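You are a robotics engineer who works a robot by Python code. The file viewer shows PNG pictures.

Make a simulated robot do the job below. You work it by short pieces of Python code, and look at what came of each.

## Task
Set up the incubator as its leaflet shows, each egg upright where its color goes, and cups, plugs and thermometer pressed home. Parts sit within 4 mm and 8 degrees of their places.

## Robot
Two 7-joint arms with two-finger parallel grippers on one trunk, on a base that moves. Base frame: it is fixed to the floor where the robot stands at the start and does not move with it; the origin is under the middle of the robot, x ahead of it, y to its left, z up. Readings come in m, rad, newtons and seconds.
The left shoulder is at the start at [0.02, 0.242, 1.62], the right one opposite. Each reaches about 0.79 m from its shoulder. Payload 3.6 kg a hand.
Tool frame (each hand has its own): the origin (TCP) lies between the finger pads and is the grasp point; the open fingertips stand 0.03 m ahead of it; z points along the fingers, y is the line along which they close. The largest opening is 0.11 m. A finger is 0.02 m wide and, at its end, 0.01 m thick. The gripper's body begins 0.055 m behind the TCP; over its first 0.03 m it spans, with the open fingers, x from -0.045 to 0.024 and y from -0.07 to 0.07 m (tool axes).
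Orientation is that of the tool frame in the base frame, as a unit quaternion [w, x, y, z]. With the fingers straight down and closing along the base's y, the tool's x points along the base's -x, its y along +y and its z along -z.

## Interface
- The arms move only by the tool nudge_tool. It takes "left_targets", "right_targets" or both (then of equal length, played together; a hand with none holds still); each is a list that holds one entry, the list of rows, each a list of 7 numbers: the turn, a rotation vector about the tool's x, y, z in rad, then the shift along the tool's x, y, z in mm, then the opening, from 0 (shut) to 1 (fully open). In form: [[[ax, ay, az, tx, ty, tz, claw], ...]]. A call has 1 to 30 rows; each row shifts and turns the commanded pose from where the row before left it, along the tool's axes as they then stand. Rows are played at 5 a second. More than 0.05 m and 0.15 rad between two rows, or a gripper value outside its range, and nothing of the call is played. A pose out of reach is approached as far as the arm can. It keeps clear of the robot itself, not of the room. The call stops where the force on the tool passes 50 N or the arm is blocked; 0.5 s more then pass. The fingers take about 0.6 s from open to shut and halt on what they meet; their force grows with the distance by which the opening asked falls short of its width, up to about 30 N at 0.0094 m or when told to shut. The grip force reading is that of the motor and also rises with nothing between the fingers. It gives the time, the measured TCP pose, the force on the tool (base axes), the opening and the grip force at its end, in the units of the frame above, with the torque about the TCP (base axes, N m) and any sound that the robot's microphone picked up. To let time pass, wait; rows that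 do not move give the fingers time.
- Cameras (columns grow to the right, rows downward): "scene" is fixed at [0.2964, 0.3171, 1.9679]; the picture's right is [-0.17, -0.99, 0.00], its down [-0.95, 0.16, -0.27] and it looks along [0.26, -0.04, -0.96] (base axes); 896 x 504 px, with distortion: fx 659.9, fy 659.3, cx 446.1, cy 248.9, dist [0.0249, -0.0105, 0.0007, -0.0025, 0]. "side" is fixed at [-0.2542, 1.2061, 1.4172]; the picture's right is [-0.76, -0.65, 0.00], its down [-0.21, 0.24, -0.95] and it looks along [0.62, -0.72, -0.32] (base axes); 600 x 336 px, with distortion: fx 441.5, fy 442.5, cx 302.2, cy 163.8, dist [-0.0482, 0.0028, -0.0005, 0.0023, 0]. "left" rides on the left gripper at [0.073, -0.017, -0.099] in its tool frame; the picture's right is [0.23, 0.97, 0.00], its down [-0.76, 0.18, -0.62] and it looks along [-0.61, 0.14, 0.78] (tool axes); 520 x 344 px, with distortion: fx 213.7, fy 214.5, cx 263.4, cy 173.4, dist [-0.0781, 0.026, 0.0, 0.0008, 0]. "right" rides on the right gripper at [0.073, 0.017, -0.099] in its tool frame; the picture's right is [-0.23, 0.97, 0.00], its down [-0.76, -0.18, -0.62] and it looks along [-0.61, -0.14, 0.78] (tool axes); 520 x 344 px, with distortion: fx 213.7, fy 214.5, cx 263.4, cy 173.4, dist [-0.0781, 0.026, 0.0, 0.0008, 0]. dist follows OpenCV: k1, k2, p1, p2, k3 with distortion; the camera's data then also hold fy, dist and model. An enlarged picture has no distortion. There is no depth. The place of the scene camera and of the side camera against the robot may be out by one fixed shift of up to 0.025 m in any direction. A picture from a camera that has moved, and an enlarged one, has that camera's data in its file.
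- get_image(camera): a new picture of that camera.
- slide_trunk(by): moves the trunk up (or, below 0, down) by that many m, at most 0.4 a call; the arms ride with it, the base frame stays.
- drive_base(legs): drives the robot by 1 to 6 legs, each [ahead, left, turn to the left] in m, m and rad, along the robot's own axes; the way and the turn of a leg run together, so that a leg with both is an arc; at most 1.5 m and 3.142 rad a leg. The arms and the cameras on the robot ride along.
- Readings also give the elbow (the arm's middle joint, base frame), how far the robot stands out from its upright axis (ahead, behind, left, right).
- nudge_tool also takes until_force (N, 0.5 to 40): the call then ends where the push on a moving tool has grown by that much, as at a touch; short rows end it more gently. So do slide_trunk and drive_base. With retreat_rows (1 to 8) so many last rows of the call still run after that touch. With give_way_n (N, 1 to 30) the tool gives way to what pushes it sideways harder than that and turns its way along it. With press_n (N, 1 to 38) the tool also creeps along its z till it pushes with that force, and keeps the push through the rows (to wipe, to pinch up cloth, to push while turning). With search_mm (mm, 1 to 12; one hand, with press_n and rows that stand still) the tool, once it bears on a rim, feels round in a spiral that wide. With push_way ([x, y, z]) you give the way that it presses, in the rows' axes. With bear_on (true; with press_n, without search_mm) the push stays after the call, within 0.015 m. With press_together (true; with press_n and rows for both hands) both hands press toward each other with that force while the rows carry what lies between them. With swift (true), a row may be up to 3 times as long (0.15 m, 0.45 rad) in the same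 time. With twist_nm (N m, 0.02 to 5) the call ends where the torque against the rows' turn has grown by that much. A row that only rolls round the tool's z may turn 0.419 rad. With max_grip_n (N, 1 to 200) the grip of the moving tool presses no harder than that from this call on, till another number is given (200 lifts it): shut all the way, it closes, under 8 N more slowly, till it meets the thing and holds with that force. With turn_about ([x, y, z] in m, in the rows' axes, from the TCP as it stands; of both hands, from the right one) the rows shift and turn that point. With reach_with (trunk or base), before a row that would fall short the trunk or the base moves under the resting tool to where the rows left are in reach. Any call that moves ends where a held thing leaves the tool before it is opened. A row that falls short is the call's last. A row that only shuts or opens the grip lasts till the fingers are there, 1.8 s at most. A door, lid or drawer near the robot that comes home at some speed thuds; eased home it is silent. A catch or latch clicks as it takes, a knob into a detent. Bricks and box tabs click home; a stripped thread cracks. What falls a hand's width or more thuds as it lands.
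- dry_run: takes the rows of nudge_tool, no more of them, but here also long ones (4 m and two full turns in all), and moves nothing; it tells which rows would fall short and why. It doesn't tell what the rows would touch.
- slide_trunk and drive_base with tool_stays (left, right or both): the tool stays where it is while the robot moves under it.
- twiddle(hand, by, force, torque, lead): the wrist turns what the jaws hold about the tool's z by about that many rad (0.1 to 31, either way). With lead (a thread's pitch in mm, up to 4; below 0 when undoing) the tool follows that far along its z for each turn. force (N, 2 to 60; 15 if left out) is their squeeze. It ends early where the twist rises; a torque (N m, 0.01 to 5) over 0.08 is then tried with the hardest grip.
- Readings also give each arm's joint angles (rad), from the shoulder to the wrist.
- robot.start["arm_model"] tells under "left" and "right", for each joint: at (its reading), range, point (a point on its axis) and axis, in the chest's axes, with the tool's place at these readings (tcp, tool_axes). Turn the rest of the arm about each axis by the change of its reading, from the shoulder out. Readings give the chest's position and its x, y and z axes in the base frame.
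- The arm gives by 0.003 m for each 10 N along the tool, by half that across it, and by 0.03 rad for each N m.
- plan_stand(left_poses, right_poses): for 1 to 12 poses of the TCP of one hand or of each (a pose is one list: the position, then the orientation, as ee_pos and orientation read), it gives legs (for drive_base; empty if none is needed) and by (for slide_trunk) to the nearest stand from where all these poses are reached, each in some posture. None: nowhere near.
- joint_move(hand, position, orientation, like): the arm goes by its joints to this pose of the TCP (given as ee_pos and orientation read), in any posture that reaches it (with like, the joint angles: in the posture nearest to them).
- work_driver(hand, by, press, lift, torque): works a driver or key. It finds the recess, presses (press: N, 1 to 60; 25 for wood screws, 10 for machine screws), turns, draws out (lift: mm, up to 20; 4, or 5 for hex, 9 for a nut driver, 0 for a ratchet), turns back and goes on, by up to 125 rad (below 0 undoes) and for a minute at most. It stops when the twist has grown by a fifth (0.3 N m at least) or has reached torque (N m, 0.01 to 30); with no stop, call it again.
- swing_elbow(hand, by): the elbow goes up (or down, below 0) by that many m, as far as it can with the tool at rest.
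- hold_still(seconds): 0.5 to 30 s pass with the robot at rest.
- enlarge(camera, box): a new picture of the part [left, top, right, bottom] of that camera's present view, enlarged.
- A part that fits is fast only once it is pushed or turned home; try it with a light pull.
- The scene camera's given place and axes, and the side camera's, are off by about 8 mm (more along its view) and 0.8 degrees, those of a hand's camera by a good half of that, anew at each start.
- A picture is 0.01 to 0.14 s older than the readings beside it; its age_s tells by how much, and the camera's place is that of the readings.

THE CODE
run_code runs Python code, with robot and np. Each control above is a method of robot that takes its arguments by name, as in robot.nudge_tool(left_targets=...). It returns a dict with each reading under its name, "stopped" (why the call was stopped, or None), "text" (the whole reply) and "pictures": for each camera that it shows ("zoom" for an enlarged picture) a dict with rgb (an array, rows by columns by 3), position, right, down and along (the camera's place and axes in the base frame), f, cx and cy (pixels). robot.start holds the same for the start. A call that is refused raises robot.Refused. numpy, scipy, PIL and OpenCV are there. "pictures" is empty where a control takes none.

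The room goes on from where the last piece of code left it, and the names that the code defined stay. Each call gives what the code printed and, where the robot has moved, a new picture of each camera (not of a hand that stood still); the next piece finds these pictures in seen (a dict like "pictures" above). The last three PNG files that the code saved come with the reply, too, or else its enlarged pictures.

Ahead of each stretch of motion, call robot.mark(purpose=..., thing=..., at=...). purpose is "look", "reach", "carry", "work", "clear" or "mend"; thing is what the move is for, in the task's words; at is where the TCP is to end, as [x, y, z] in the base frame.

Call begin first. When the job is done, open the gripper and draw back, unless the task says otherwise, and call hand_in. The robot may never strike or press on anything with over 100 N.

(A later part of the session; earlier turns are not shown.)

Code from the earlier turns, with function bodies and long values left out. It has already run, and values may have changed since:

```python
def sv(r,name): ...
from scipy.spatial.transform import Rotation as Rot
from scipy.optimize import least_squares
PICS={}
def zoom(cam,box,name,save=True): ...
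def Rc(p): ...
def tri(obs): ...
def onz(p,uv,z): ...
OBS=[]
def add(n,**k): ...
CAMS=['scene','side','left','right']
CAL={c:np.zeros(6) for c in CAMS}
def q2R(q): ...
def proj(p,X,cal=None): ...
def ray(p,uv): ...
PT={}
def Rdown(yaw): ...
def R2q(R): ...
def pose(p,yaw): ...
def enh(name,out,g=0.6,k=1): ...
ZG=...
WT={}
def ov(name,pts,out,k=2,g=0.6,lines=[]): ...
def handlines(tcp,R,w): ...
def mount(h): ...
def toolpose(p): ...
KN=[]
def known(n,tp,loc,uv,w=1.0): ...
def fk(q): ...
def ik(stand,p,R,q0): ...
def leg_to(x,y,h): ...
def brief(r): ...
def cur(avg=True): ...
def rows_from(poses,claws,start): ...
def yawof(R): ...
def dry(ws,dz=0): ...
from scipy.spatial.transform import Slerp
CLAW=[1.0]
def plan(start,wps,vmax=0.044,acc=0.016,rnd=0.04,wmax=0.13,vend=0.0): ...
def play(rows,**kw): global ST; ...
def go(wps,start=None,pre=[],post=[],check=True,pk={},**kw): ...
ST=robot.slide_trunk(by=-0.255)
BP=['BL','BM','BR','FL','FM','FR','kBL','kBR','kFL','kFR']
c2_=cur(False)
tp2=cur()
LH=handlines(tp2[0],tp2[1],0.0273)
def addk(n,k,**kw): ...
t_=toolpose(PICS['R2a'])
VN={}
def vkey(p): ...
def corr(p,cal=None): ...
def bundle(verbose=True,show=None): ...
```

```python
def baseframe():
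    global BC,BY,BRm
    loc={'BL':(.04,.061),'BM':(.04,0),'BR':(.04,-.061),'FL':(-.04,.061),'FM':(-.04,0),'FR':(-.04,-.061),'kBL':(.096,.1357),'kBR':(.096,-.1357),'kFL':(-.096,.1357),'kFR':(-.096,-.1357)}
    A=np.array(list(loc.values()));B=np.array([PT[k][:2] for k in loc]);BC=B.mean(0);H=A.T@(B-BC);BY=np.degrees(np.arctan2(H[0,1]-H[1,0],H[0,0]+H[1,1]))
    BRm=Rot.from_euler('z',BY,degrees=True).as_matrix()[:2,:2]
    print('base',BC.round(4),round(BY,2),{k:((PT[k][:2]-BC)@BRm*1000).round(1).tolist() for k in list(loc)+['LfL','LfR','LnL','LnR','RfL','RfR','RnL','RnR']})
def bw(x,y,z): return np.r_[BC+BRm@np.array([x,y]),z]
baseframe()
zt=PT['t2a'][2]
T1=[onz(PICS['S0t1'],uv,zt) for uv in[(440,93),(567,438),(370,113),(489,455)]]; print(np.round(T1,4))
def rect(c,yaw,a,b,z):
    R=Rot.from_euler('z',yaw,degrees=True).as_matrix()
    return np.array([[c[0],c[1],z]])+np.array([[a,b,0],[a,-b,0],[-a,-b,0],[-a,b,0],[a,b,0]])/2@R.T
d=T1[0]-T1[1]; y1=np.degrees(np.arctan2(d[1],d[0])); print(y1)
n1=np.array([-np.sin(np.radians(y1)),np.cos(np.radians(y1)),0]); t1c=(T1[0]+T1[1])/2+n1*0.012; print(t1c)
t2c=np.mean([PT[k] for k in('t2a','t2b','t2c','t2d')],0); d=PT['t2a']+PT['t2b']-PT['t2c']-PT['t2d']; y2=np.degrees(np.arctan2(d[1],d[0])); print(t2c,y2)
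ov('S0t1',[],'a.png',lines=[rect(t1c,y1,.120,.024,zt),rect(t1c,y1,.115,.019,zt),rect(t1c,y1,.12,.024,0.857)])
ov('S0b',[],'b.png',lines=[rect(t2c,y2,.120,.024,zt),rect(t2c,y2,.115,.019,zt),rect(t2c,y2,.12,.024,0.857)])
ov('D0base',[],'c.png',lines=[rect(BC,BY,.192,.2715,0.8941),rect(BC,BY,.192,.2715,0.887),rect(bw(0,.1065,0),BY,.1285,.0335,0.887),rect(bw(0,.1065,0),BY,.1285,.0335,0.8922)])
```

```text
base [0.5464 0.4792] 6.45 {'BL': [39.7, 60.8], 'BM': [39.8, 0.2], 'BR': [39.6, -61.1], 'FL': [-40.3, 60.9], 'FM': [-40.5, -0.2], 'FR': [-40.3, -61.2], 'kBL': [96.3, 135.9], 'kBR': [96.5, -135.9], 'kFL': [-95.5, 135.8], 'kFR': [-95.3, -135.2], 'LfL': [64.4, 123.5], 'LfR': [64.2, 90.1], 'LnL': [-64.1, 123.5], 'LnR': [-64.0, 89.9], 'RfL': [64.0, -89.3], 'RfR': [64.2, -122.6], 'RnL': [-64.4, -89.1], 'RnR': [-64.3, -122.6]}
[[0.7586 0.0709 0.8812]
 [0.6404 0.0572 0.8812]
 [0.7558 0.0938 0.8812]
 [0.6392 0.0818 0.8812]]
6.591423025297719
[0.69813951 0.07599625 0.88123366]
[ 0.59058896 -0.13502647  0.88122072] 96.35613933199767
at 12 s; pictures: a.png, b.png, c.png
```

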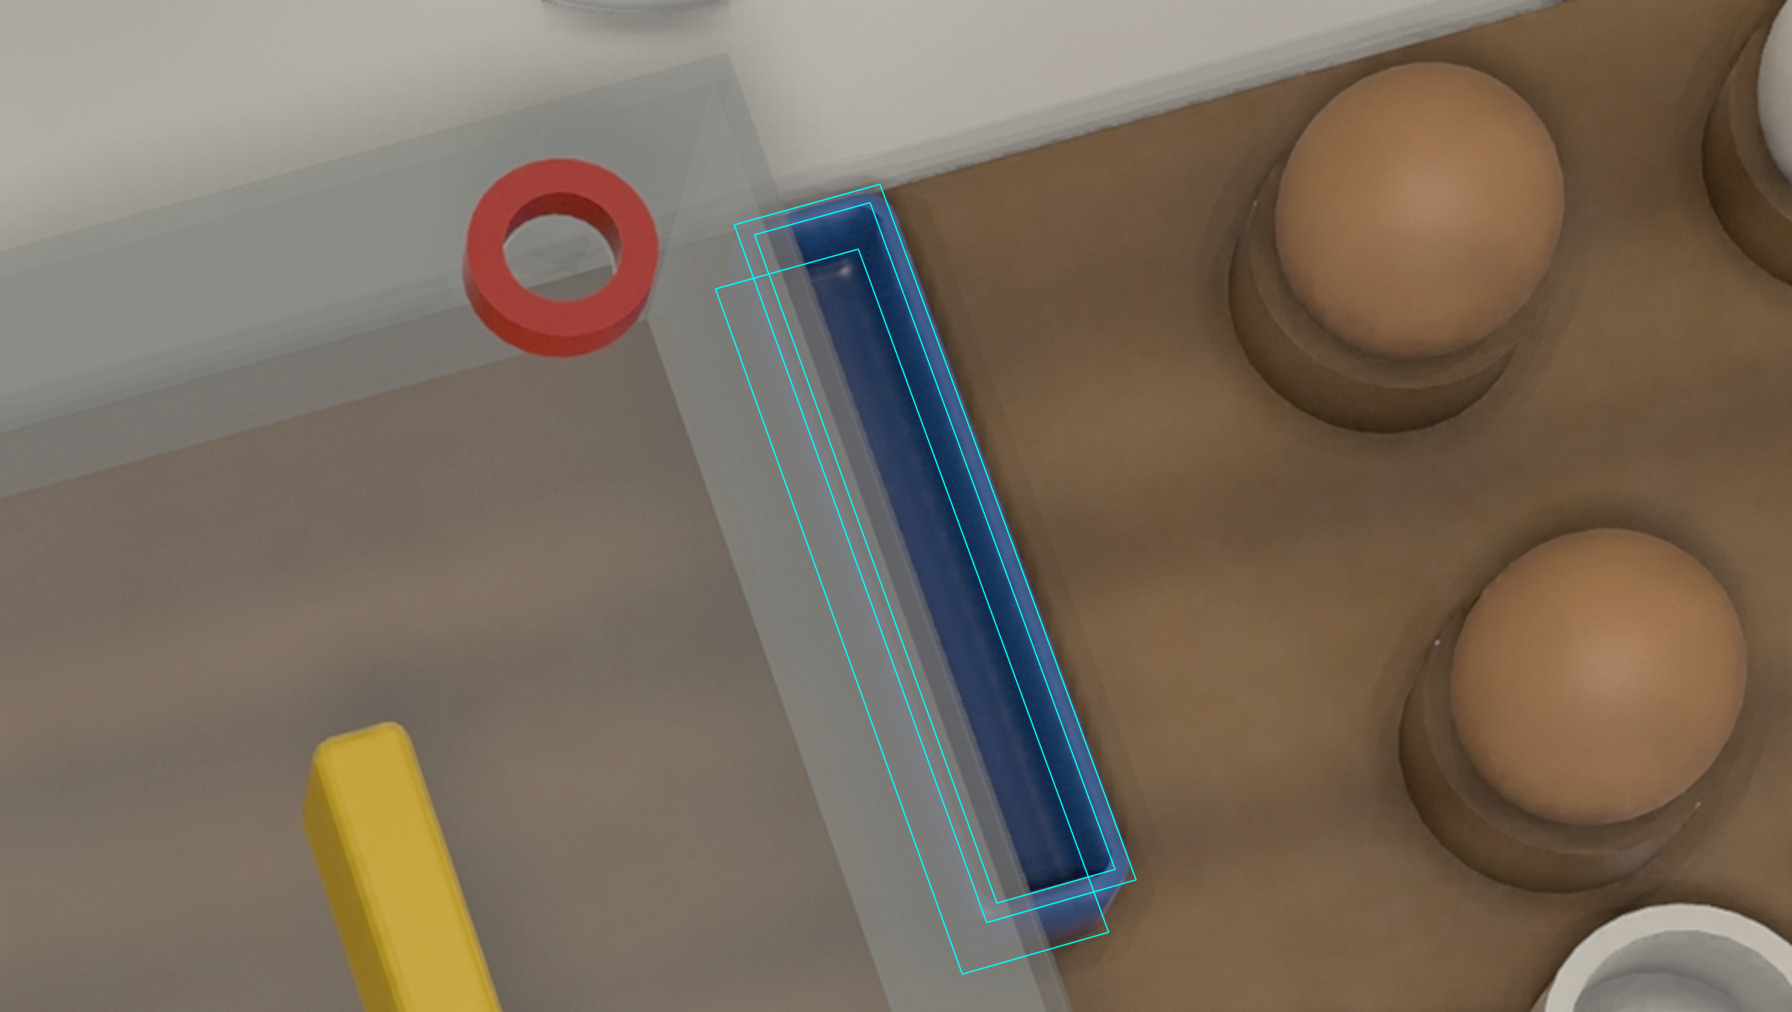

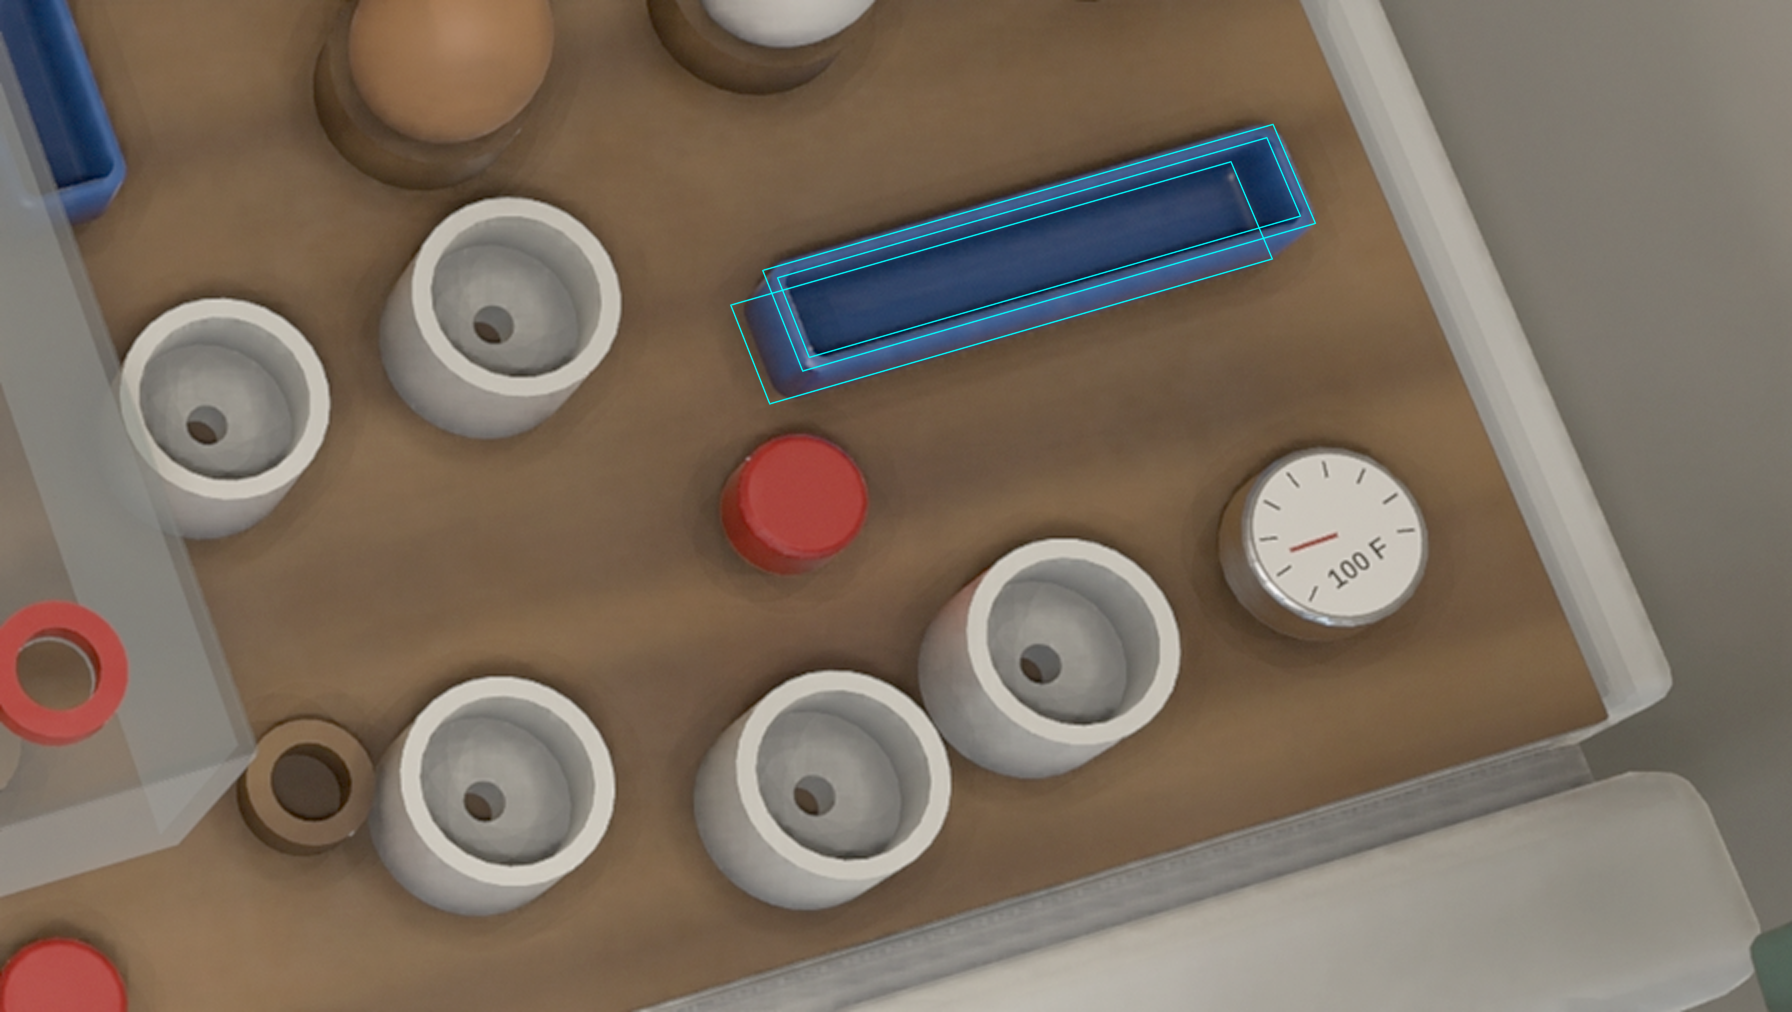

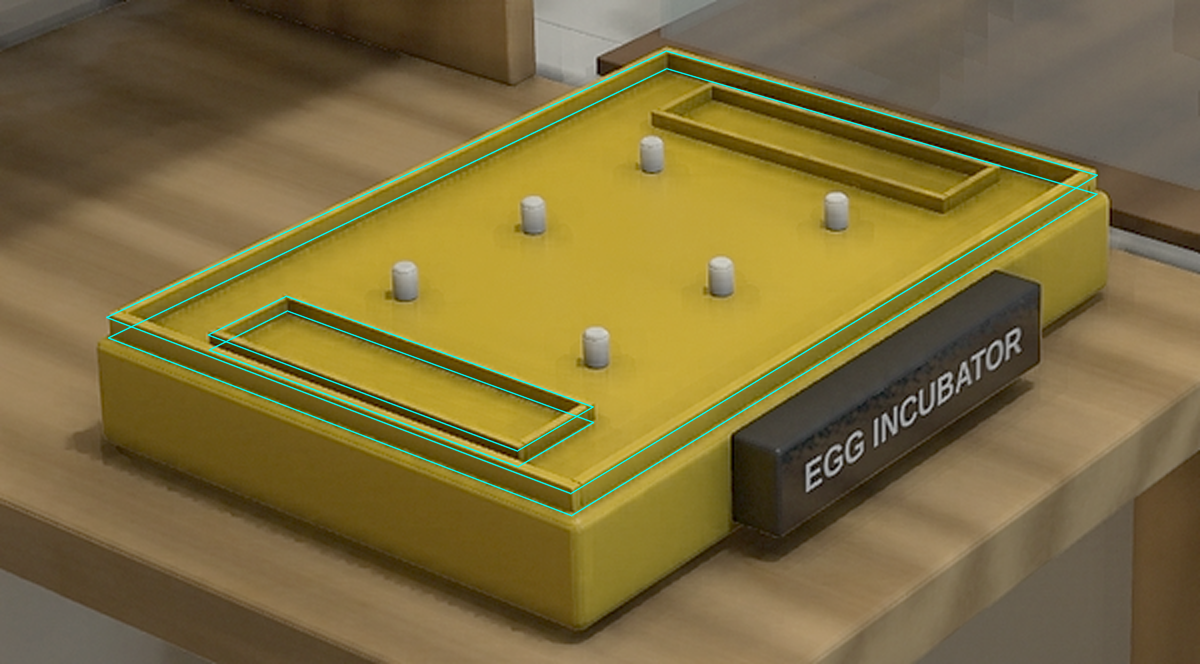

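```python
e1=np.array([np.cos(np.radians(y1)),np.sin(np.radians(y1)),0])
g1=t1c-n1*0.0107-e1*0.005; g1[2]=0.901
robot.mark(purpose='reach',thing='first trough',at=g1.tolist())
go([((g1[0],g1[1],1.04),y1,0.1),((g1[0],g1[1],0.945),y1,0.1)])
p=zoom('right',[150,20,370,200],'R3',False)
tp=toolpose(p); ov('R3',[],'a.png',k=3,lines=[rect(t1c,y1,.120,.024,zt),rect(t1c,y1,.115,.019,zt)]+handlines(*tp,0.011))
```

```text
t 16.1 stop None pos [0.6958, 0.0649, 0.9448] q [0.001, -0.06, 0.998, 0.002] F [-0.6, -0.5, -1.1] T [0.01, 0.01, -0.03] w 0.0107 gf 0.2 J [0.517, 1.552, -1.278, 1.026, 2.335, -1.038, 0.36]
   | right joints allow a turn about the tool's z of: [2.618, -3.316]
  n 13 err mm [ 1.5  1.3 -0.4] rot deg [ 0.23 -0.1   0.33]
at 16 s; pictures: scene, right, side, a.png
```

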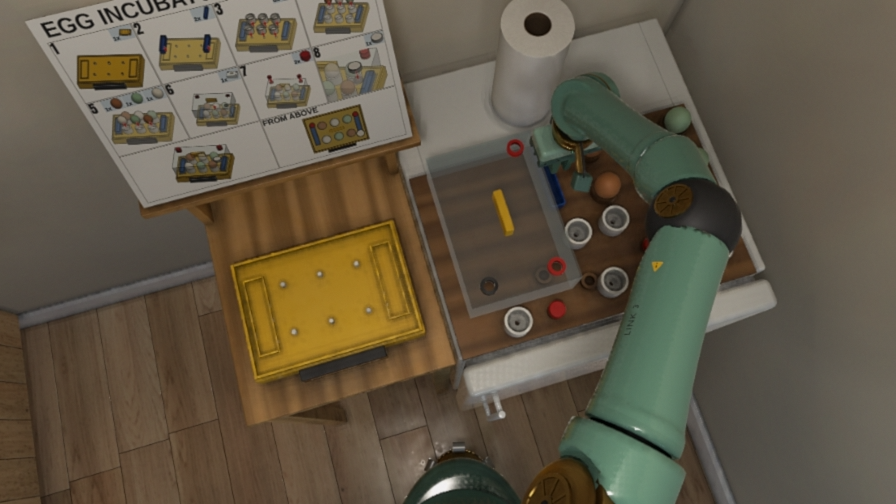

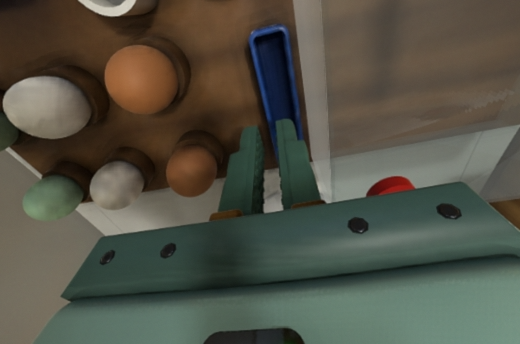

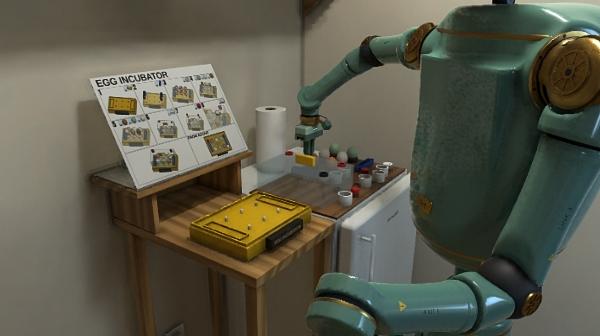

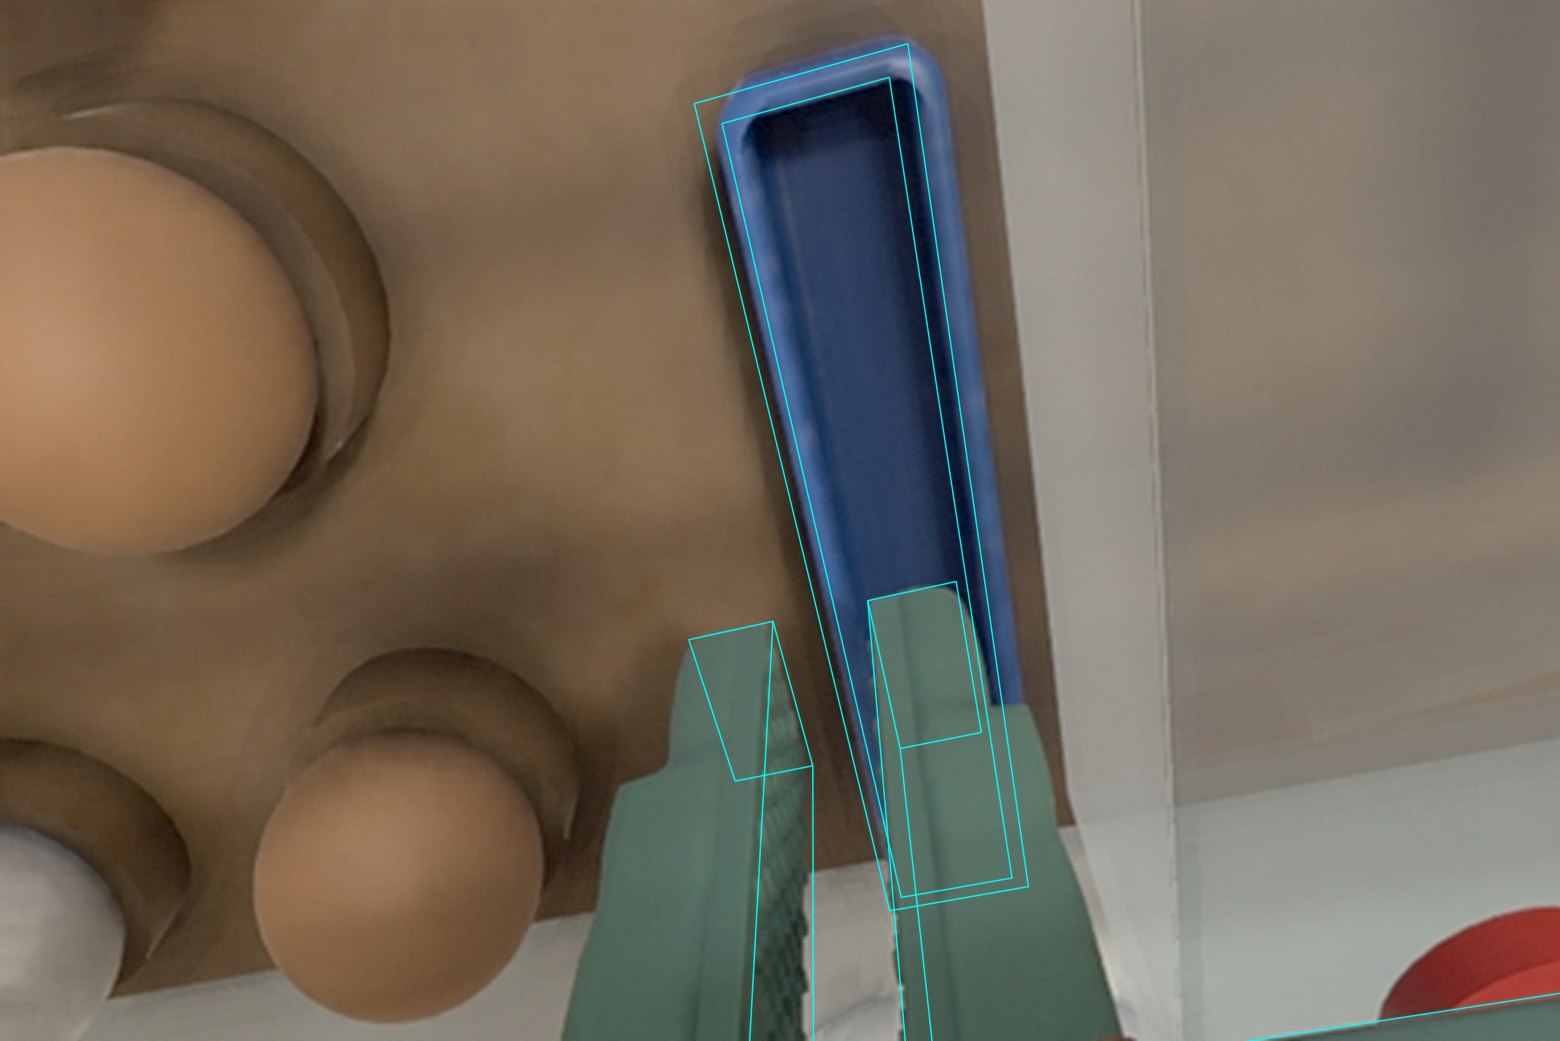

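```python
from scipy.ndimage import map_coordinates, gaussian_filter
def _img(p):
    if '_g' not in p: p['_g']=np.stack([gaussian_filter((p['rgb'][...,k].astype(float)/255)**0.6,0.8) for k in range(3)],-1)
    return p['_g']
def find_edges(p,uv,nrm,w,pol=None):
    g=_img(p);ts=np.arange(-w,w+.01,0.25)
    P=uv[:,None,:]+ts[None,:,None]*nrm[:,None,:]
    V=np.stack([map_coordinates(g[...,k],[P[...,1],P[...,0]],order=1,mode='nearest') for k in range(3)],-1)
    G=np.gradient(V,axis=1)*4
    M=np.linalg.norm(G,axis=2)
    if pol is not None:
        pl=np.asarray(pol,float)
        if pl.ndim==0: pl=np.tile(pl*np.ones(3)/3**.5,(len(uv),1))
        elif pl.ndim==1 and len(pl)==len(uv) and len(pl)!=3: pl=pl[:,None]*np.ones(3)/3**.5
        elif pl.ndim==1: pl=np.tile(pl,(len(uv),1))
        M=np.maximum((G*pl[:,None,:]).sum(2),0)
    from scipy.ndimage import gaussian_filter1d
    M=gaussian_filter1d(M,2,axis=1)
    j=M.argmax(1);m=M.max(1);H,W=g.shape[:2]
    ok=(j>0)&(j<len(ts)-1)&(uv[:,0]>3)&(uv[:,0]<W-4)&(uv[:,1]>3)&(uv[:,1]<H-4)
    return ts[j],m*ok
def occluded(p,X,width):
    # rays from the hand camera that pass through a finger or the body
    if p['cam']!='right': return np.zeros(len(X),bool)
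    t,R=toolpose(p);o,_=corr(p);o=(o-t)@R;Y=(X-t)@R;out=np.zeros(len(X),bool);m=0.0012
    boxes=[((-.045,-.065,-.2),(.024+m,.065,-.055+m))]
    for s in(1,-1):
        a,b=sorted([s*(width/2-m),s*(width/2+.010+m)]);boxes.append(((-.01-m,a,-.055),(.01+m,b,.03+m)))
        a,b=sorted([s*(width/2-m),s*(width/2+.016+m)]);boxes.append(((-.011-m,a,-.055),(.011+m,b,.005+m)))
    d=Y-o
    for lo,hi in boxes:
        t1=(np.array(lo)-o)/d;t2=(np.array(hi)-o)/d;tn=np.minimum(t1,t2).max(1);tf=np.maximum(t1,t2).min(1)
        out|=(tn<tf)&(tn<1)&(tf>0)
    return out
def fit(names,model,x0,ws=(10,5,3),thr=0.012,scale=None,prior=None):
    """model(x,p)->(X,X_out,pol): contour points and points just outside them."""
    x=np.array(x0,float);names=[names] if isinstance(names,str) else names
    for w in ws:
        data=[]
        for n in names:
            p=PICS[n];X,Xo,pol=model(x,p);uv=proj(p,X)
            tg=proj(p,Xo[1])-uv;tg/=np.linalg.norm(tg,axis=1)[:,None];nr=np.stack([tg[:,1],-tg[:,0]],1)
            nr*=np.sign(((proj(p,Xo[0])-uv)*nr).sum(1))[:,None]
            t,m=find_edges(p,uv,nr,w,pol);ok=(m>thr)&~occluded(p,X,p.get('w',0.0))
            data.append((p,uv+nr*t[:,None],nr,ok))
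        def res(y):
            r=[((proj(p,model(y,p)[0])-e)*nr).sum(1)[ok] for p,e,nr,ok in data]
            if prior is not None: r.append((y-np.array(x0))/np.array(prior))
            return np.concatenate(r)
        s=least_squares(res,x,loss='cauchy',f_scale=0.6 if w<6 else 2,x_scale=0.001 if scale is None else scale);x=s.x
    return x,(int((np.abs(s.fun)<1).sum()),len(s.fun),round(float(np.median(np.abs(s.fun))),2))
TH=np.linspace(0,2*np.pi,90,endpoint=False);CS=np.stack([np.cos(TH),np.sin(TH),0*TH],1);CT=np.stack([-np.sin(TH),np.cos(TH),0*TH],1)
def circ(c,r): X=np.array(c)+r*CS; return X,(X+CS*1e-4,X+CT*1e-4)
def ring_model(c,ro,ri):
    a,ao=circ(c,ro);b,bo=circ(c,ri)
    return np.r_[a,b],(np.r_[ao[0],bo[0]],np.r_[ao[1],bo[1]]),np.r_[-np.ones(90),np.ones(90)]
def ell(c,a,cz,p,Re=np.eye(3)):
    o,_=corr(p);Sg=Re@np.diag([a,a,cz]);v=np.linalg.solve(Sg,o-np.array(c));d=np.linalg.norm(v);v=v/d
    u1=np.cross(v,[0.3,0.9,0.1]);u1/=np.linalg.norm(u1);u2=np.cross(v,u1);rr=np.sqrt(1-1/d**2)
    U=np.cos(TH)[:,None]*u1+np.sin(TH)[:,None]*u2;T=-np.sin(TH)[:,None]*u1+np.cos(TH)[:,None]*u2
    X=np.array(c)+(v/d+rr*U)@Sg.T;return X,(X+0.01*U@Sg.T,X+0.01*T@Sg.T),None
EG={'eB1':(0.735,-0.008),'eW1':(0.745,-0.087),'eG1':(0.754,-0.166),'eB2':(0.656,-0.017),'eW2':(0.665,-0.096),'eG2':(0.674,-0.175)}
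for k in EG:
    x,q=fit(['S0eggs','D0eggs'] if k in('eW1','eG1','eW2','eG2') else ['S0eggs'],lambda x,p:ell(x[:3],x[3],x[4],p),[*EG[k],0.890,0.0205,0.026],prior=[.01,.01,.001,.003,.002]); print(k,x.round(4),q); PT[k]=x[:3]
for k in['c1','c2','c3','c4','c5','c6']:
    x,q=fit(['S0a' if k in('c1','c2','c5','c6') else 'S0b','D0a'],lambda x,p:ring_model(x[:3],x[3],x[4]),[*PT[k],0.023,0.019],ws=(4,3,2)); print(k,x.round(4),q,(x[:3]-PT[k]).round(4))
```

```text
eB1 [ 0.7365 -0.0081  0.89    0.0215  0.0264] (90, 94, 0.23)
eW1 [ 0.7463 -0.0884  0.8877  0.0215  0.0276] (115, 143, 0.23)
eG1 [ 0.7551 -0.1681  0.8881  0.0216  0.0273] (106, 134, 0.19)
eB2 [ 0.6567 -0.0169  0.89    0.0215  0.027 ] (93, 94, 0.14)
eW2 [ 0.6657 -0.0959  0.8908  0.0219  0.0252] (110, 174, 0.52)
eG2 [ 0.675  -0.1765  0.8888  0.0216  0.0271] (112, 152, 0.25)
c1 [0.4551 0.1796 0.8887 0.0226 0.0183] (352, 356, 0.24) [ 0.0005 -0.0004 -0.0004]
c2 [0.4931 0.0108 0.8891 0.0226 0.0183] (360, 360, 0.01) [ 0.0012 -0.0013 -0.0001]
c3 [ 0.482  -0.0592  0.8892  0.0226  0.0183] (357, 358, 0.01) [ 0.0009 -0.0012  0.0001]
c4 [ 0.5017 -0.1148  0.8893  0.0226  0.0183] (358, 359, 0.25) [-0.0004  0.0003  0.0002]
c5 [0.5859 0.0503 0.8889 0.0226 0.0183] (360, 360, 0.01) [ 0.0008 -0.0003 -0.0002]
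c6 [ 0.5974 -0.017   0.889   0.0226  0.0183] (313, 314, 0.03) [ 0.0013 -0.0005 -0.0001]
at 16 s; pictures: none, as the robot has not moved
```

```python
SH={}
for k in['c1','c2','c3','c4','c5','c6']: SH[k]=lambda c,p:ring_model(c,0.0226,0.0183)
for k in EG: SH[k]=lambda c,p:ell(c,0.0215,0.0273,p); PT[k][2]=0.8883
ZG.append(list(EG))
def auto(n,keys,ws=(12,6,3),minn=35,store=True):
    p=PICS[n];out={}
    for k in keys:
        z=PT[k][2]
        x,q=fit(n,lambda x,p:SH[k](np.r_[x,z],p),PT[k][:2],ws=ws,prior=[.01,.01])
        good=q[0]>=minn and q[0]>0.55*q[1]
        print('  ',n,k,((x-PT[k][:2])*1000).round(1),q,'' if good else 'REJECT')
        out[k]=np.r_[x,z]
        if good and store:
            OBS[:]=[o for o in OBS if not(o[0]==n and o[1]==k)];OBS.append((n,k,proj(p,np.r_[x,z])))
    return out
for n in('R0parts',): PICS[n]['w']=0.11
PICS['R3']['w']=0.011
auto('S0a',['c1','c2','c3','c5','c6'],(4,3));auto('S0b',['c4'],(4,3));auto('D0a',['c1','c2','c3','c4','c5','c6'],(4,3))
auto('L0parts',['c1','c2','c3','c6','eW2','eG2','eG1','eW1','eB2'],(5,3));auto('R0parts',['c1','c2','c3','c4','c5','c6'],(4,3))
auto('S0eggs',list(EG),(5,3));auto('D0eggs',['eW1','eG1','eW2','eG2'],(5,3))
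p=zoom('right',[0,30,230,235],'R3e',False);p['w']=0.011
auto('R3e',['eB1','eB2','eW1','eW2','eG1'])
OBS[:]=[o for o in OBS if o[1] not in('p1','p2','th','wr') or o[0][0] in 'SD']
s=bundle();baseframe()
```

```text
S0a c1 [ 0.5 -0.3] (178, 180, 0.02) 
   S0a c2 [ 1.2 -1.3] (182, 182, 0.05) 
   S0a c3 [ 1.  -1.2] (179, 180, 0.04) 
   S0a c5 [ 0.8 -0.3] (182, 182, 0.02) 
   S0a c6 [ 1.2 -0.5] (181, 182, 0.02) 
   S0b c4 [-0.4  0.2] (180, 181, 0.01) 
   D0a c1 [-0.5  0.2] (180, 181, 0.01) 
   D0a c2 [ 1.1 -1.2] (182, 182, 0.02) 
   D0a c3 [ 1.2 -1.4] (182, 182, 0.02) 
   D0a c4 [ 0.2 -0.1] (182, 182, 0.02) 
   D0a c5 [0.7 0.1] (182, 182, 0.01) 
   D0a c6 [ 1.4 -0.3] (135, 137, 0.03) 
   L0parts c1 [ 0.6 -0.3] (180, 181, 0.02) 
   L0parts c2 [ 1.4 -1.3] (181, 182, 0.01) 
   L0parts c3 [ 1.3 -1.2] (179, 181, 0.02) 
   L0parts c6 [ 1.6 -0.6] (182, 182, 0.01) 
   L0parts eW2 [ 1.7 -2. ] (68, 78, 0.21) 
   L0parts eG2 [ 1.4 -1.1] (67, 73, 0.23) 
   L0parts eG1 [ 1.2 -0.6] (62, 72, 0.25) 
   L0parts eW1 [0.2 0.2] (60, 73, 0.57) 
   L0parts eB2 [ 1.4 -1.1] (66, 76, 0.21) 
   R0parts c1 [ 0.1 -0.1] (179, 180, 0.03) 
   R0parts c2 [ 1.  -1.1] (178, 181, 0.22) 
   R0parts c3 [ 0.8 -1. ] (180, 180, 0.23) 
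   R0parts c4 [-0.4  0.7] (182, 182, 0.24) 
   R0parts c5 [0.6 0.3] (177, 180, 0.24) 
   R0parts c6 [1.1 0. ] (179, 180, 0.25) 
   S0eggs eB1 [ 0.6 -0.5] (82, 89, 0.22) 
   S0eggs eW1 [-0.3  0.2] (92, 92, 0.25) 
   S0eggs eG1 [-0.1  0.1] (90, 91, 0.24) 
   S0eggs eB2 [ 0.6 -0.5] (90, 91, 0.05) 
   S0eggs eW2 [ 0.5 -1.2] (92, 92, 0.25) 
   S0eggs eG2 [ 0.1 -0.3] (91, 91, 0.23) 
   D0eggs eW1 [ 1.1 -0. ] (55, 58, 0.27) 
   D0eggs eG1 [ 1.6 -0.2] (54, 61, 0.28) 
   D0eggs eW2 [ 1.8 -1.7] (64, 75, 0.28) 
   D0eggs eG2 [ 1.8 -0.9] (58, 65, 0.28) 
   R3e eB1 [-0.5  2.2] (64, 84, 0.24) 
   R3e eB2 [0.2 1.8] (80, 90, 0.17) 
   R3e eW1 [-1.2  3.2] (59, 76, 0.32) 
   R3e eW2 [0.3 1.7] (75, 82, 0.23) 
   R3e eG1 [-0.6  3.4] (67, 87, 0.41) 
scene [-8.9 -0.5 24. ] [0.05 0.12 0.44]
side [-0.9 12.3 -6.1] [-0.13 -0.14 -0.7 ]
left [-3.9 -1.7 -3.8] [-0.2  -0.13 -0.46]
right [-3.4  1.7  7.1] [-0.32 -0.39 -0.  ]
  view left [0.33 0.32 1.28] [-0.  -0.1  0.9 -0.1 -1.   0.4]
  view right [0.2  0.5  1.24] [ 0.1 -0.   0.2 -0.8 -0.9 -0.3]
  view right [ 0.26 -0.07  1.24] [ 0.2  0.1  0.1  0.5 -0.8  0.4]
  view right [0.46 0.38 1.15] [-0.3  0.1  0.1  0.5  0.4  0.2]
  view right [0.62 0.07 1.04] [-0.1 -0.8  0.4 -1.5 -0.1 -0.7]
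rms 0.46610533550691974
  big D0eggs t2a [-2.6  0.1]
known [('R0fa', [-1.3, 0.5]), ('R0fa', [-1.0, 0.7]), ('R0fb', [1.8, -0.7]), ('R0fb', [2.3, -0.6]), ('L0fa', [-0.4, -1.1]), ('L0fa', [-1.9, -0.3]), ('L0fb', [1.6, -0.6]), ('L0fb', [0.3, 1.0]), ('D0hand', [-0.3, -0.2]), ('D0hand', [0.1, -0.5]), ('D0hand', [-0.1, -0.4]), ('D0hand', [0.5, -0.4]), ('D0handR', [0.6, -1.7]), ('D0handR', [0.3, -0.9]), ('D0handR', [-0.6, 0.3]), ('D0handR', [0.5, -0.7]), ('S0handR', [0.4, 1.4]), ('S0handR', [0.0, -0.8]), ('D2hand', [-0.4, -0.5]), ('D2hand', [-0.0, -1.4]), ('D2hand', [0.1, -0.6]), ('R2a', [-0.7, -0.4]), ('R2a', [0.6, -1.2])]
BL [0.5779 0.5442 0.8985]; BM [0.5849 0.4841 0.8985]; BR [0.5915 0.4231 0.8985]; FL [0.4986 0.5353 0.8985]; FM [0.5053 0.4746 0.8985]; FR [0.5123 0.4141 0.8985]; LfL [0.5953 0.6092 0.8929]; LfR [0.5989 0.576  0.8929]; LnL [0.4678 0.5948 0.8929]; LnR [0.4717 0.5614 0.8929]; RfL [0.6189 0.3979 0.8929]; RfR [0.6229 0.3649 0.8929]; RnL [0.4915 0.3836 0.8929]; RnR [0.4955 0.3503 0.8929]; br [0.5063 0.2224 0.9533]; c1 [0.4545 0.1799 0.889 ]; c2 [0.4927 0.0111 0.889 ]; c3 [ 0.4818 -0.059   0.889 ]; c4 [ 0.5015 -0.1146  0.889 ]; c5 [0.5852 0.0509 0.889 ]; c6 [ 0.5969 -0.0166  0.889 ]; eB1 [ 0.7364 -0.0078  0.8885]; eB2 [ 0.6567 -0.0168  0.8885]; eG1 [ 0.7546 -0.167   0.8885]; eG2 [ 0.6748 -0.1759  0.8885]; eW1 [ 0.7454 -0.0873  0.8885]; eW2 [ 0.6658 -0.0964  0.8885]; kBL [0.6255 0.625  0.8948]; kBR [0.6565 0.3553 0.8948]; kFL [0.4352 0.6034 0.8948]; kFR [0.4661 0.3344 0.8948]; lFL [0.7347 0.2827 0.9453]; lNR [0.497  0.076  0.9454]; p1 [0.464  0.1127 0.8833]; p2 [ 0.5442 -0.0682  0.8819]; rr1 [0.5188 0.113  0.9533]; rr2 [0.7257 0.1359 0.9533]; t2a [ 0.5958 -0.0734  0.8811]; t2b [ 0.5711 -0.0754  0.8812]; t2c [ 0.5845 -0.1958  0.8811]; t2d [ 0.6092 -0.1939  0.881 ]; th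 [ 0.5155 -0.1797  0.8814]; wr [0.503  0.046  0.8677]
base [0.5454 0.4794] 6.49 {'BL': [39.7, 60.8], 'BM': [39.8, 0.2], 'BR': [39.5, -61.1], 'FL': [-40.1, 60.9], 'FM': [-40.4, -0.2], 'FR': [-40.2, -61.1], 'kBL': [96.1, 135.7], 'kBR': [96.3, -135.8], 'kFL': [-95.5, 135.7], 'kFR': [-95.2, -135.1], 'LfL': [64.3, 123.4], 'LfR': [64.1, 90.0], 'LnL': [-64.0, 123.5], 'LnR': [-64.0, 89.8], 'RfL': [63.9, -89.3], 'RfR': [64.0, -122.5], 'RnL': [-64.4, -89.0], 'RnR': [-64.2, -122.5]}
at 16 s; pictures: 076_zoom.png
```

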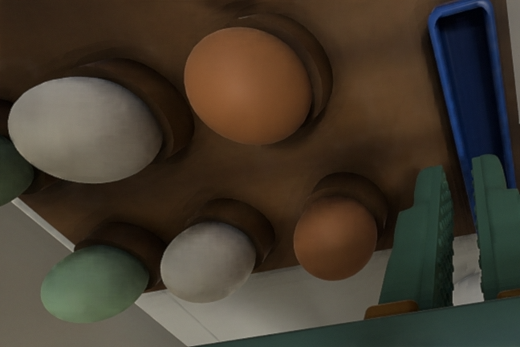

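```python
def rect_pts(c,yaw,a,b,z,skip=0.005,sides=(0,1,2,3),n=(8,40)):
    R=Rot.from_euler('z',yaw,degrees=True).as_matrix();X=[];N=[];T=[]
    for s in sides:
        nn=np.array([[1,0,0],[0,1,0],[-1,0,0],[0,-1,0]][s],float);tt=np.array([-nn[1],nn[0],0]);h=(a if s%2==0 else b)/2;l=(b if s%2==0 else a)/2-skip
        for u in np.linspace(-l,l,n[s%2]): X.append(nn*h+tt*u);N.append(nn);T.append(tt)
    X=np.array([c[0],c[1],z])+np.array(X)@R.T;return X,(X+1e-4*np.array(N)@R.T,X+1e-4*np.array(T)@R.T)
def raw(n):
    p=dict(PICS[n]);p['_R']=PICS[n].get('_R',None); 
    U,_,Vt=np.linalg.svd(Rc(p)); p['_R']=U@Vt; p['_k']=None; PICS[n+'_']=p; return n+'_'
n=raw('R3');p=PICS[n];tp=toolpose(p)
print(tp[0],ST['right_ee_pos'])
pts=[onz(p,(np.array(uv)+.5)/3-.5,0.881) for uv in[(722,160),(830,600),(944,130),(1021,690),(760,125),(905,85),(752,190),(922,130)]]
print([(((q-t1c)@e1*1000).round(1),((q-t1c)@n1*1000).round(1)) for q in pts])
ov(n,[],'a.png',k=3,lines=[rect(t1c+n1*0.0022,y1,.120,.024,0.881),rect(t1c+n1*0.0022,y1,.114,.018,0.881)])
```

```text
[0.69593601 0.06719663 0.94440012] [0.6958, 0.0649, 0.9448]
[(np.float64(-54.3), np.float64(-10.5)), (np.float64(1.3), np.float64(-9.9)), (np.float64(-51.4), np.float64(14.7)), (np.float64(22.0), np.float64(15.1)), (np.float64(-56.6), np.float64(-5.4)), (np.float64(-56.6), np.float64(11.1)), (np.float64(-50.6), np.float64(-7.9)), (np.float64(-52.0), np.float64(12.3))]
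at 16 s; pictures: a.png
```

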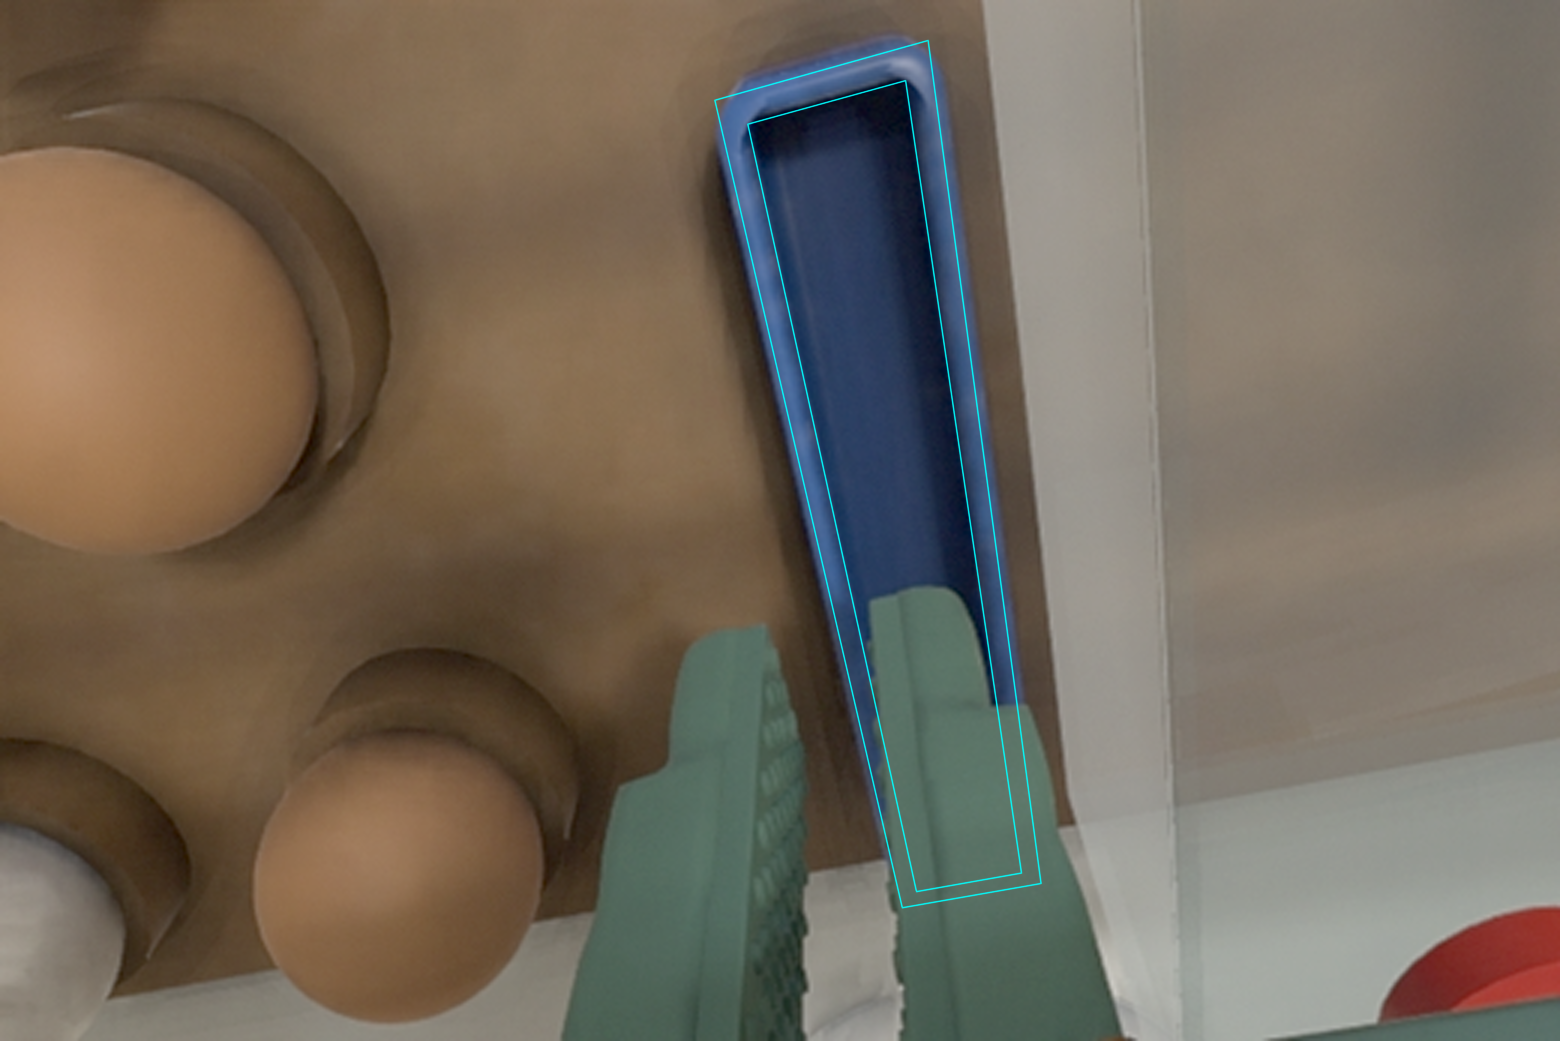

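```python
t1c_v=t1c+n1*0.0024
g=t1c_v-n1*0.0112-e1*0.005; g[2]=0.9005
go([(g,y1,0.1)],start=tp,until_force=6)
def grip(n,claw=0.0): return play([[0,0,0,0,0,0,claw]],max_grip_n=n)
if ST['stopped'] is None: grip(20)
p=zoom('right',[150,0,370,200],'R4',False); n=raw('R4'); tp=toolpose(p)
cc=tp[0]+tp[1]@np.array([-0.005,0.0112,0.0195]);print(tp[0],cc)
ov(n,[],'a.png',k=3,lines=[rect(cc,yawof(tp[1]),.120,.025,cc[2]),rect(cc,yawof(tp[1]),.115,.020,cc[2])])
```

```text
t 18.2 stop None pos [0.6945, 0.0654, 0.9007] q [0.0, -0.057, 0.998, 0.001] F [0.9, 0.1, 0.5] T [0.01, -0.02, 0.01] w 0.0107 gf 0.0 J [0.478, 1.429, -1.285, 0.885, 2.354, -0.995, 0.291]
   | right joints allow a turn about the tool's z of: [2.793, -3.316]
  n 3 err mm [ 0.4 -1.7 -0.3] rot deg [ 0.06 -0.03 -0.06]
t 18.9 stop None pos [0.695, 0.0653, 0.9012] q [0.0, -0.056, 0.998, 0.001] F [-1.5, -0.6, 2.1] T [-0.04, 0.0, -0.03] w 0.0019 gf 23.8 J [0.48, 1.428, -1.283, 0.88, 2.354, -0.998, 0.291]
   | right joints allow a turn about the tool's z of: [2.793, -3.316]
[0.69507258 0.06450295 0.90015915] [0.69878673 0.0761938  0.88065994]
at 19 s; pictures: scene, right, side, a.png
```

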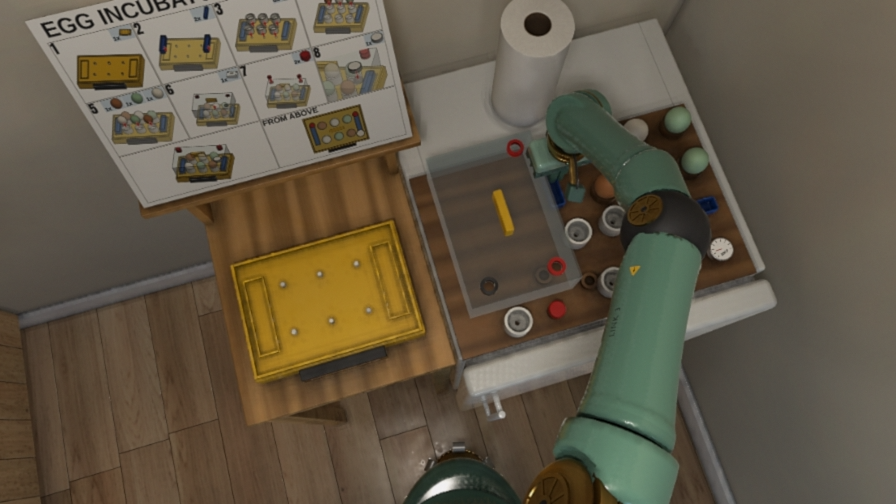

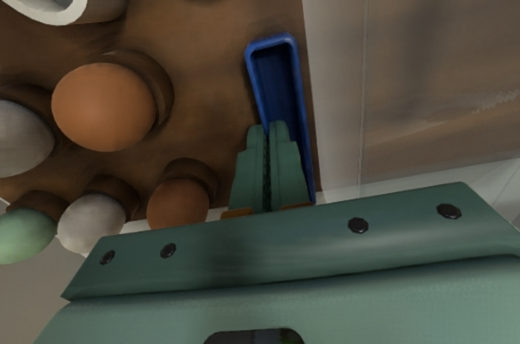

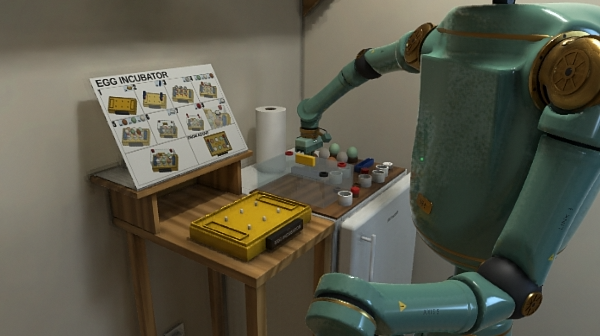

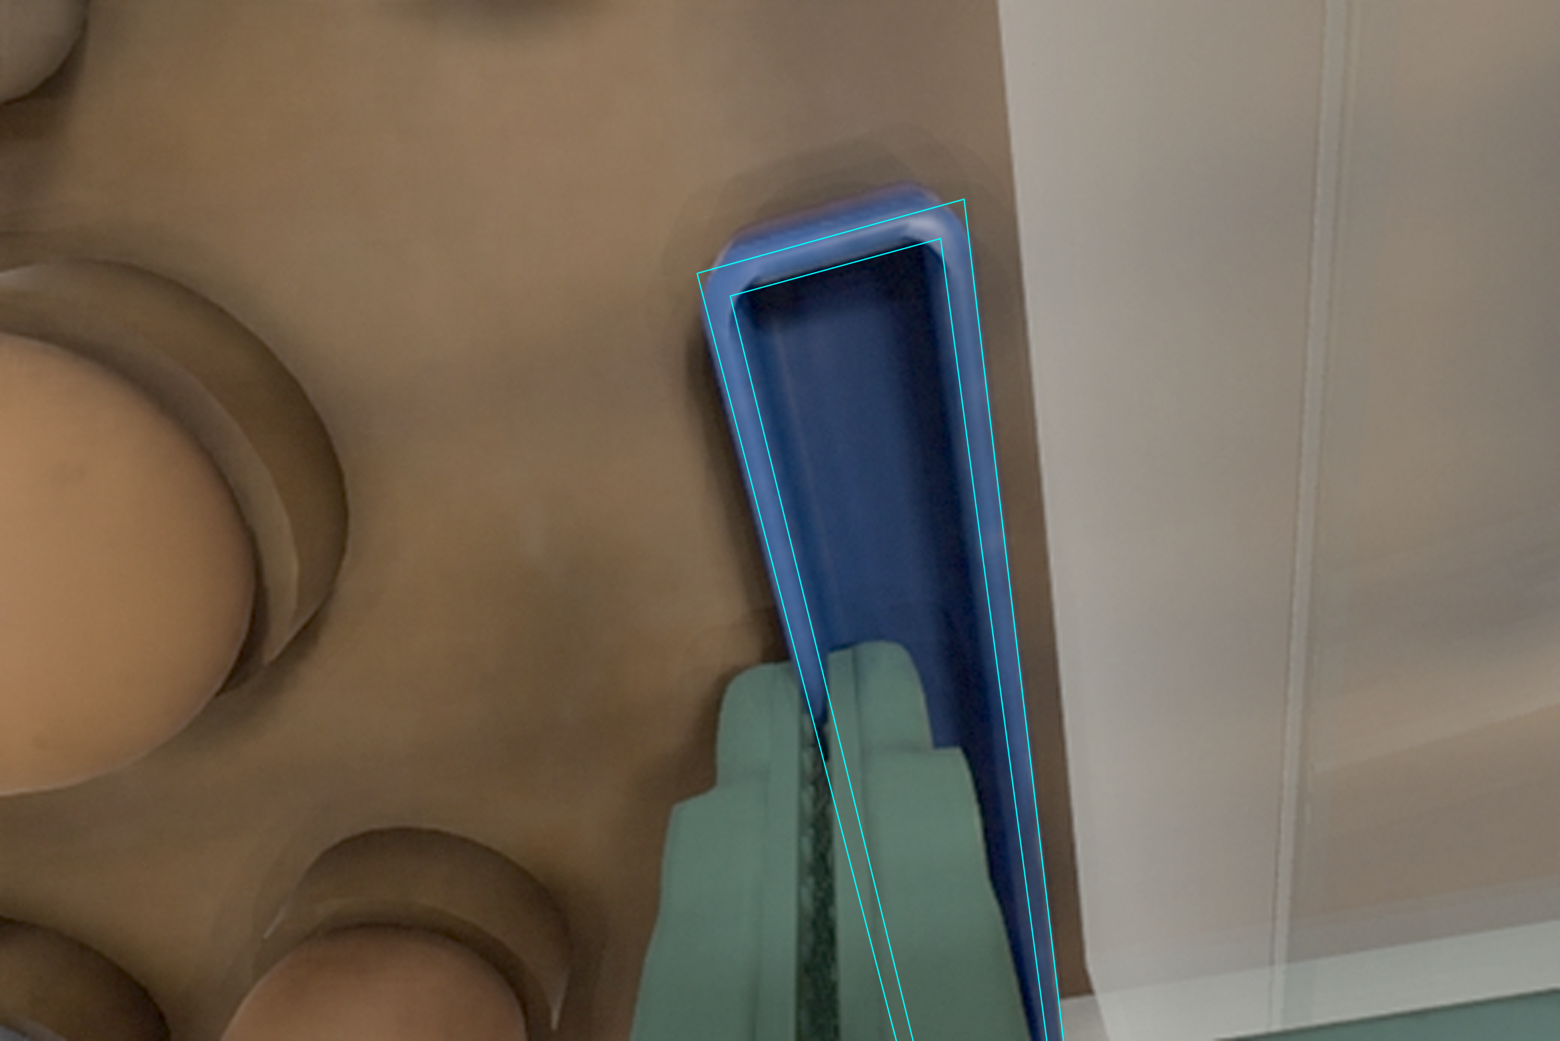

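```python
off=np.array([-0.0047,0.0112,0.0])
Rp=Rdown(BY); tgt=bw(0,0.1065,0)-Rp@off; tgt[2]=0.948
robot.mark(purpose='carry',thing='first trough',at=[float(tgt[0]),float(tgt[1]),0.930])
c=cur()
go([((c[0][0],c[0][1],1.045),None,0),((0.585,0.33,1.04),BY,0),((tgt[0],tgt[1],1.0),BY,0),(tgt,BY,0)],pk=dict(rnd=0.03))
p=zoom('right',[130,0,390,200],'R5',False); n=raw('R5'); tp=toolpose(p); p['w']=0.002
cc=tp[0]+tp[1]@np.array([-0.0047,0.0112,0.0195]);print(tp[0],cc)
ov(n,[PT[k] for k in BP],'a.png',k=3,lines=[rect(cc,yawof(tp[1]),.120,.025,cc[2]),rect(bw(0,.1065,0),BY,.1285,.0335,0.8927),rect(BC,BY,.1915,.271,0.8946)])
zoom('side',[185,165,275,255],'D5',False); ov('D5',[],'b.png',lines=[rect(cc,yawof(tp[1]),.120,.025,cc[2]),rect(cc,yawof(tp[1]),.120,.025,cc[2]-.0235)])
```

```text
t 23.5 stop None pos [0.5301, 0.5746, 0.9455] q [0.0, -0.057, 0.998, 0.001] F [-0.2, 0.7, 0.5] T [0.02, 0.0, 0.01] w 0.002 gf 18.0 J [0.946, 0.604, -1.035, 1.248, 1.59, -1.806, 1.873]
   | right joints allow a turn about the tool's z of: [1.047, -4.887]
  n 20 err mm [-0.4  1.1 -2.8] rot deg [0.05 0.02 0.04]
[0.52905868 0.57471519 0.94497233] [0.53244712 0.58637009 0.9254669 ]
at 23 s; pictures: scene, right, side, a.png, b.png
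```

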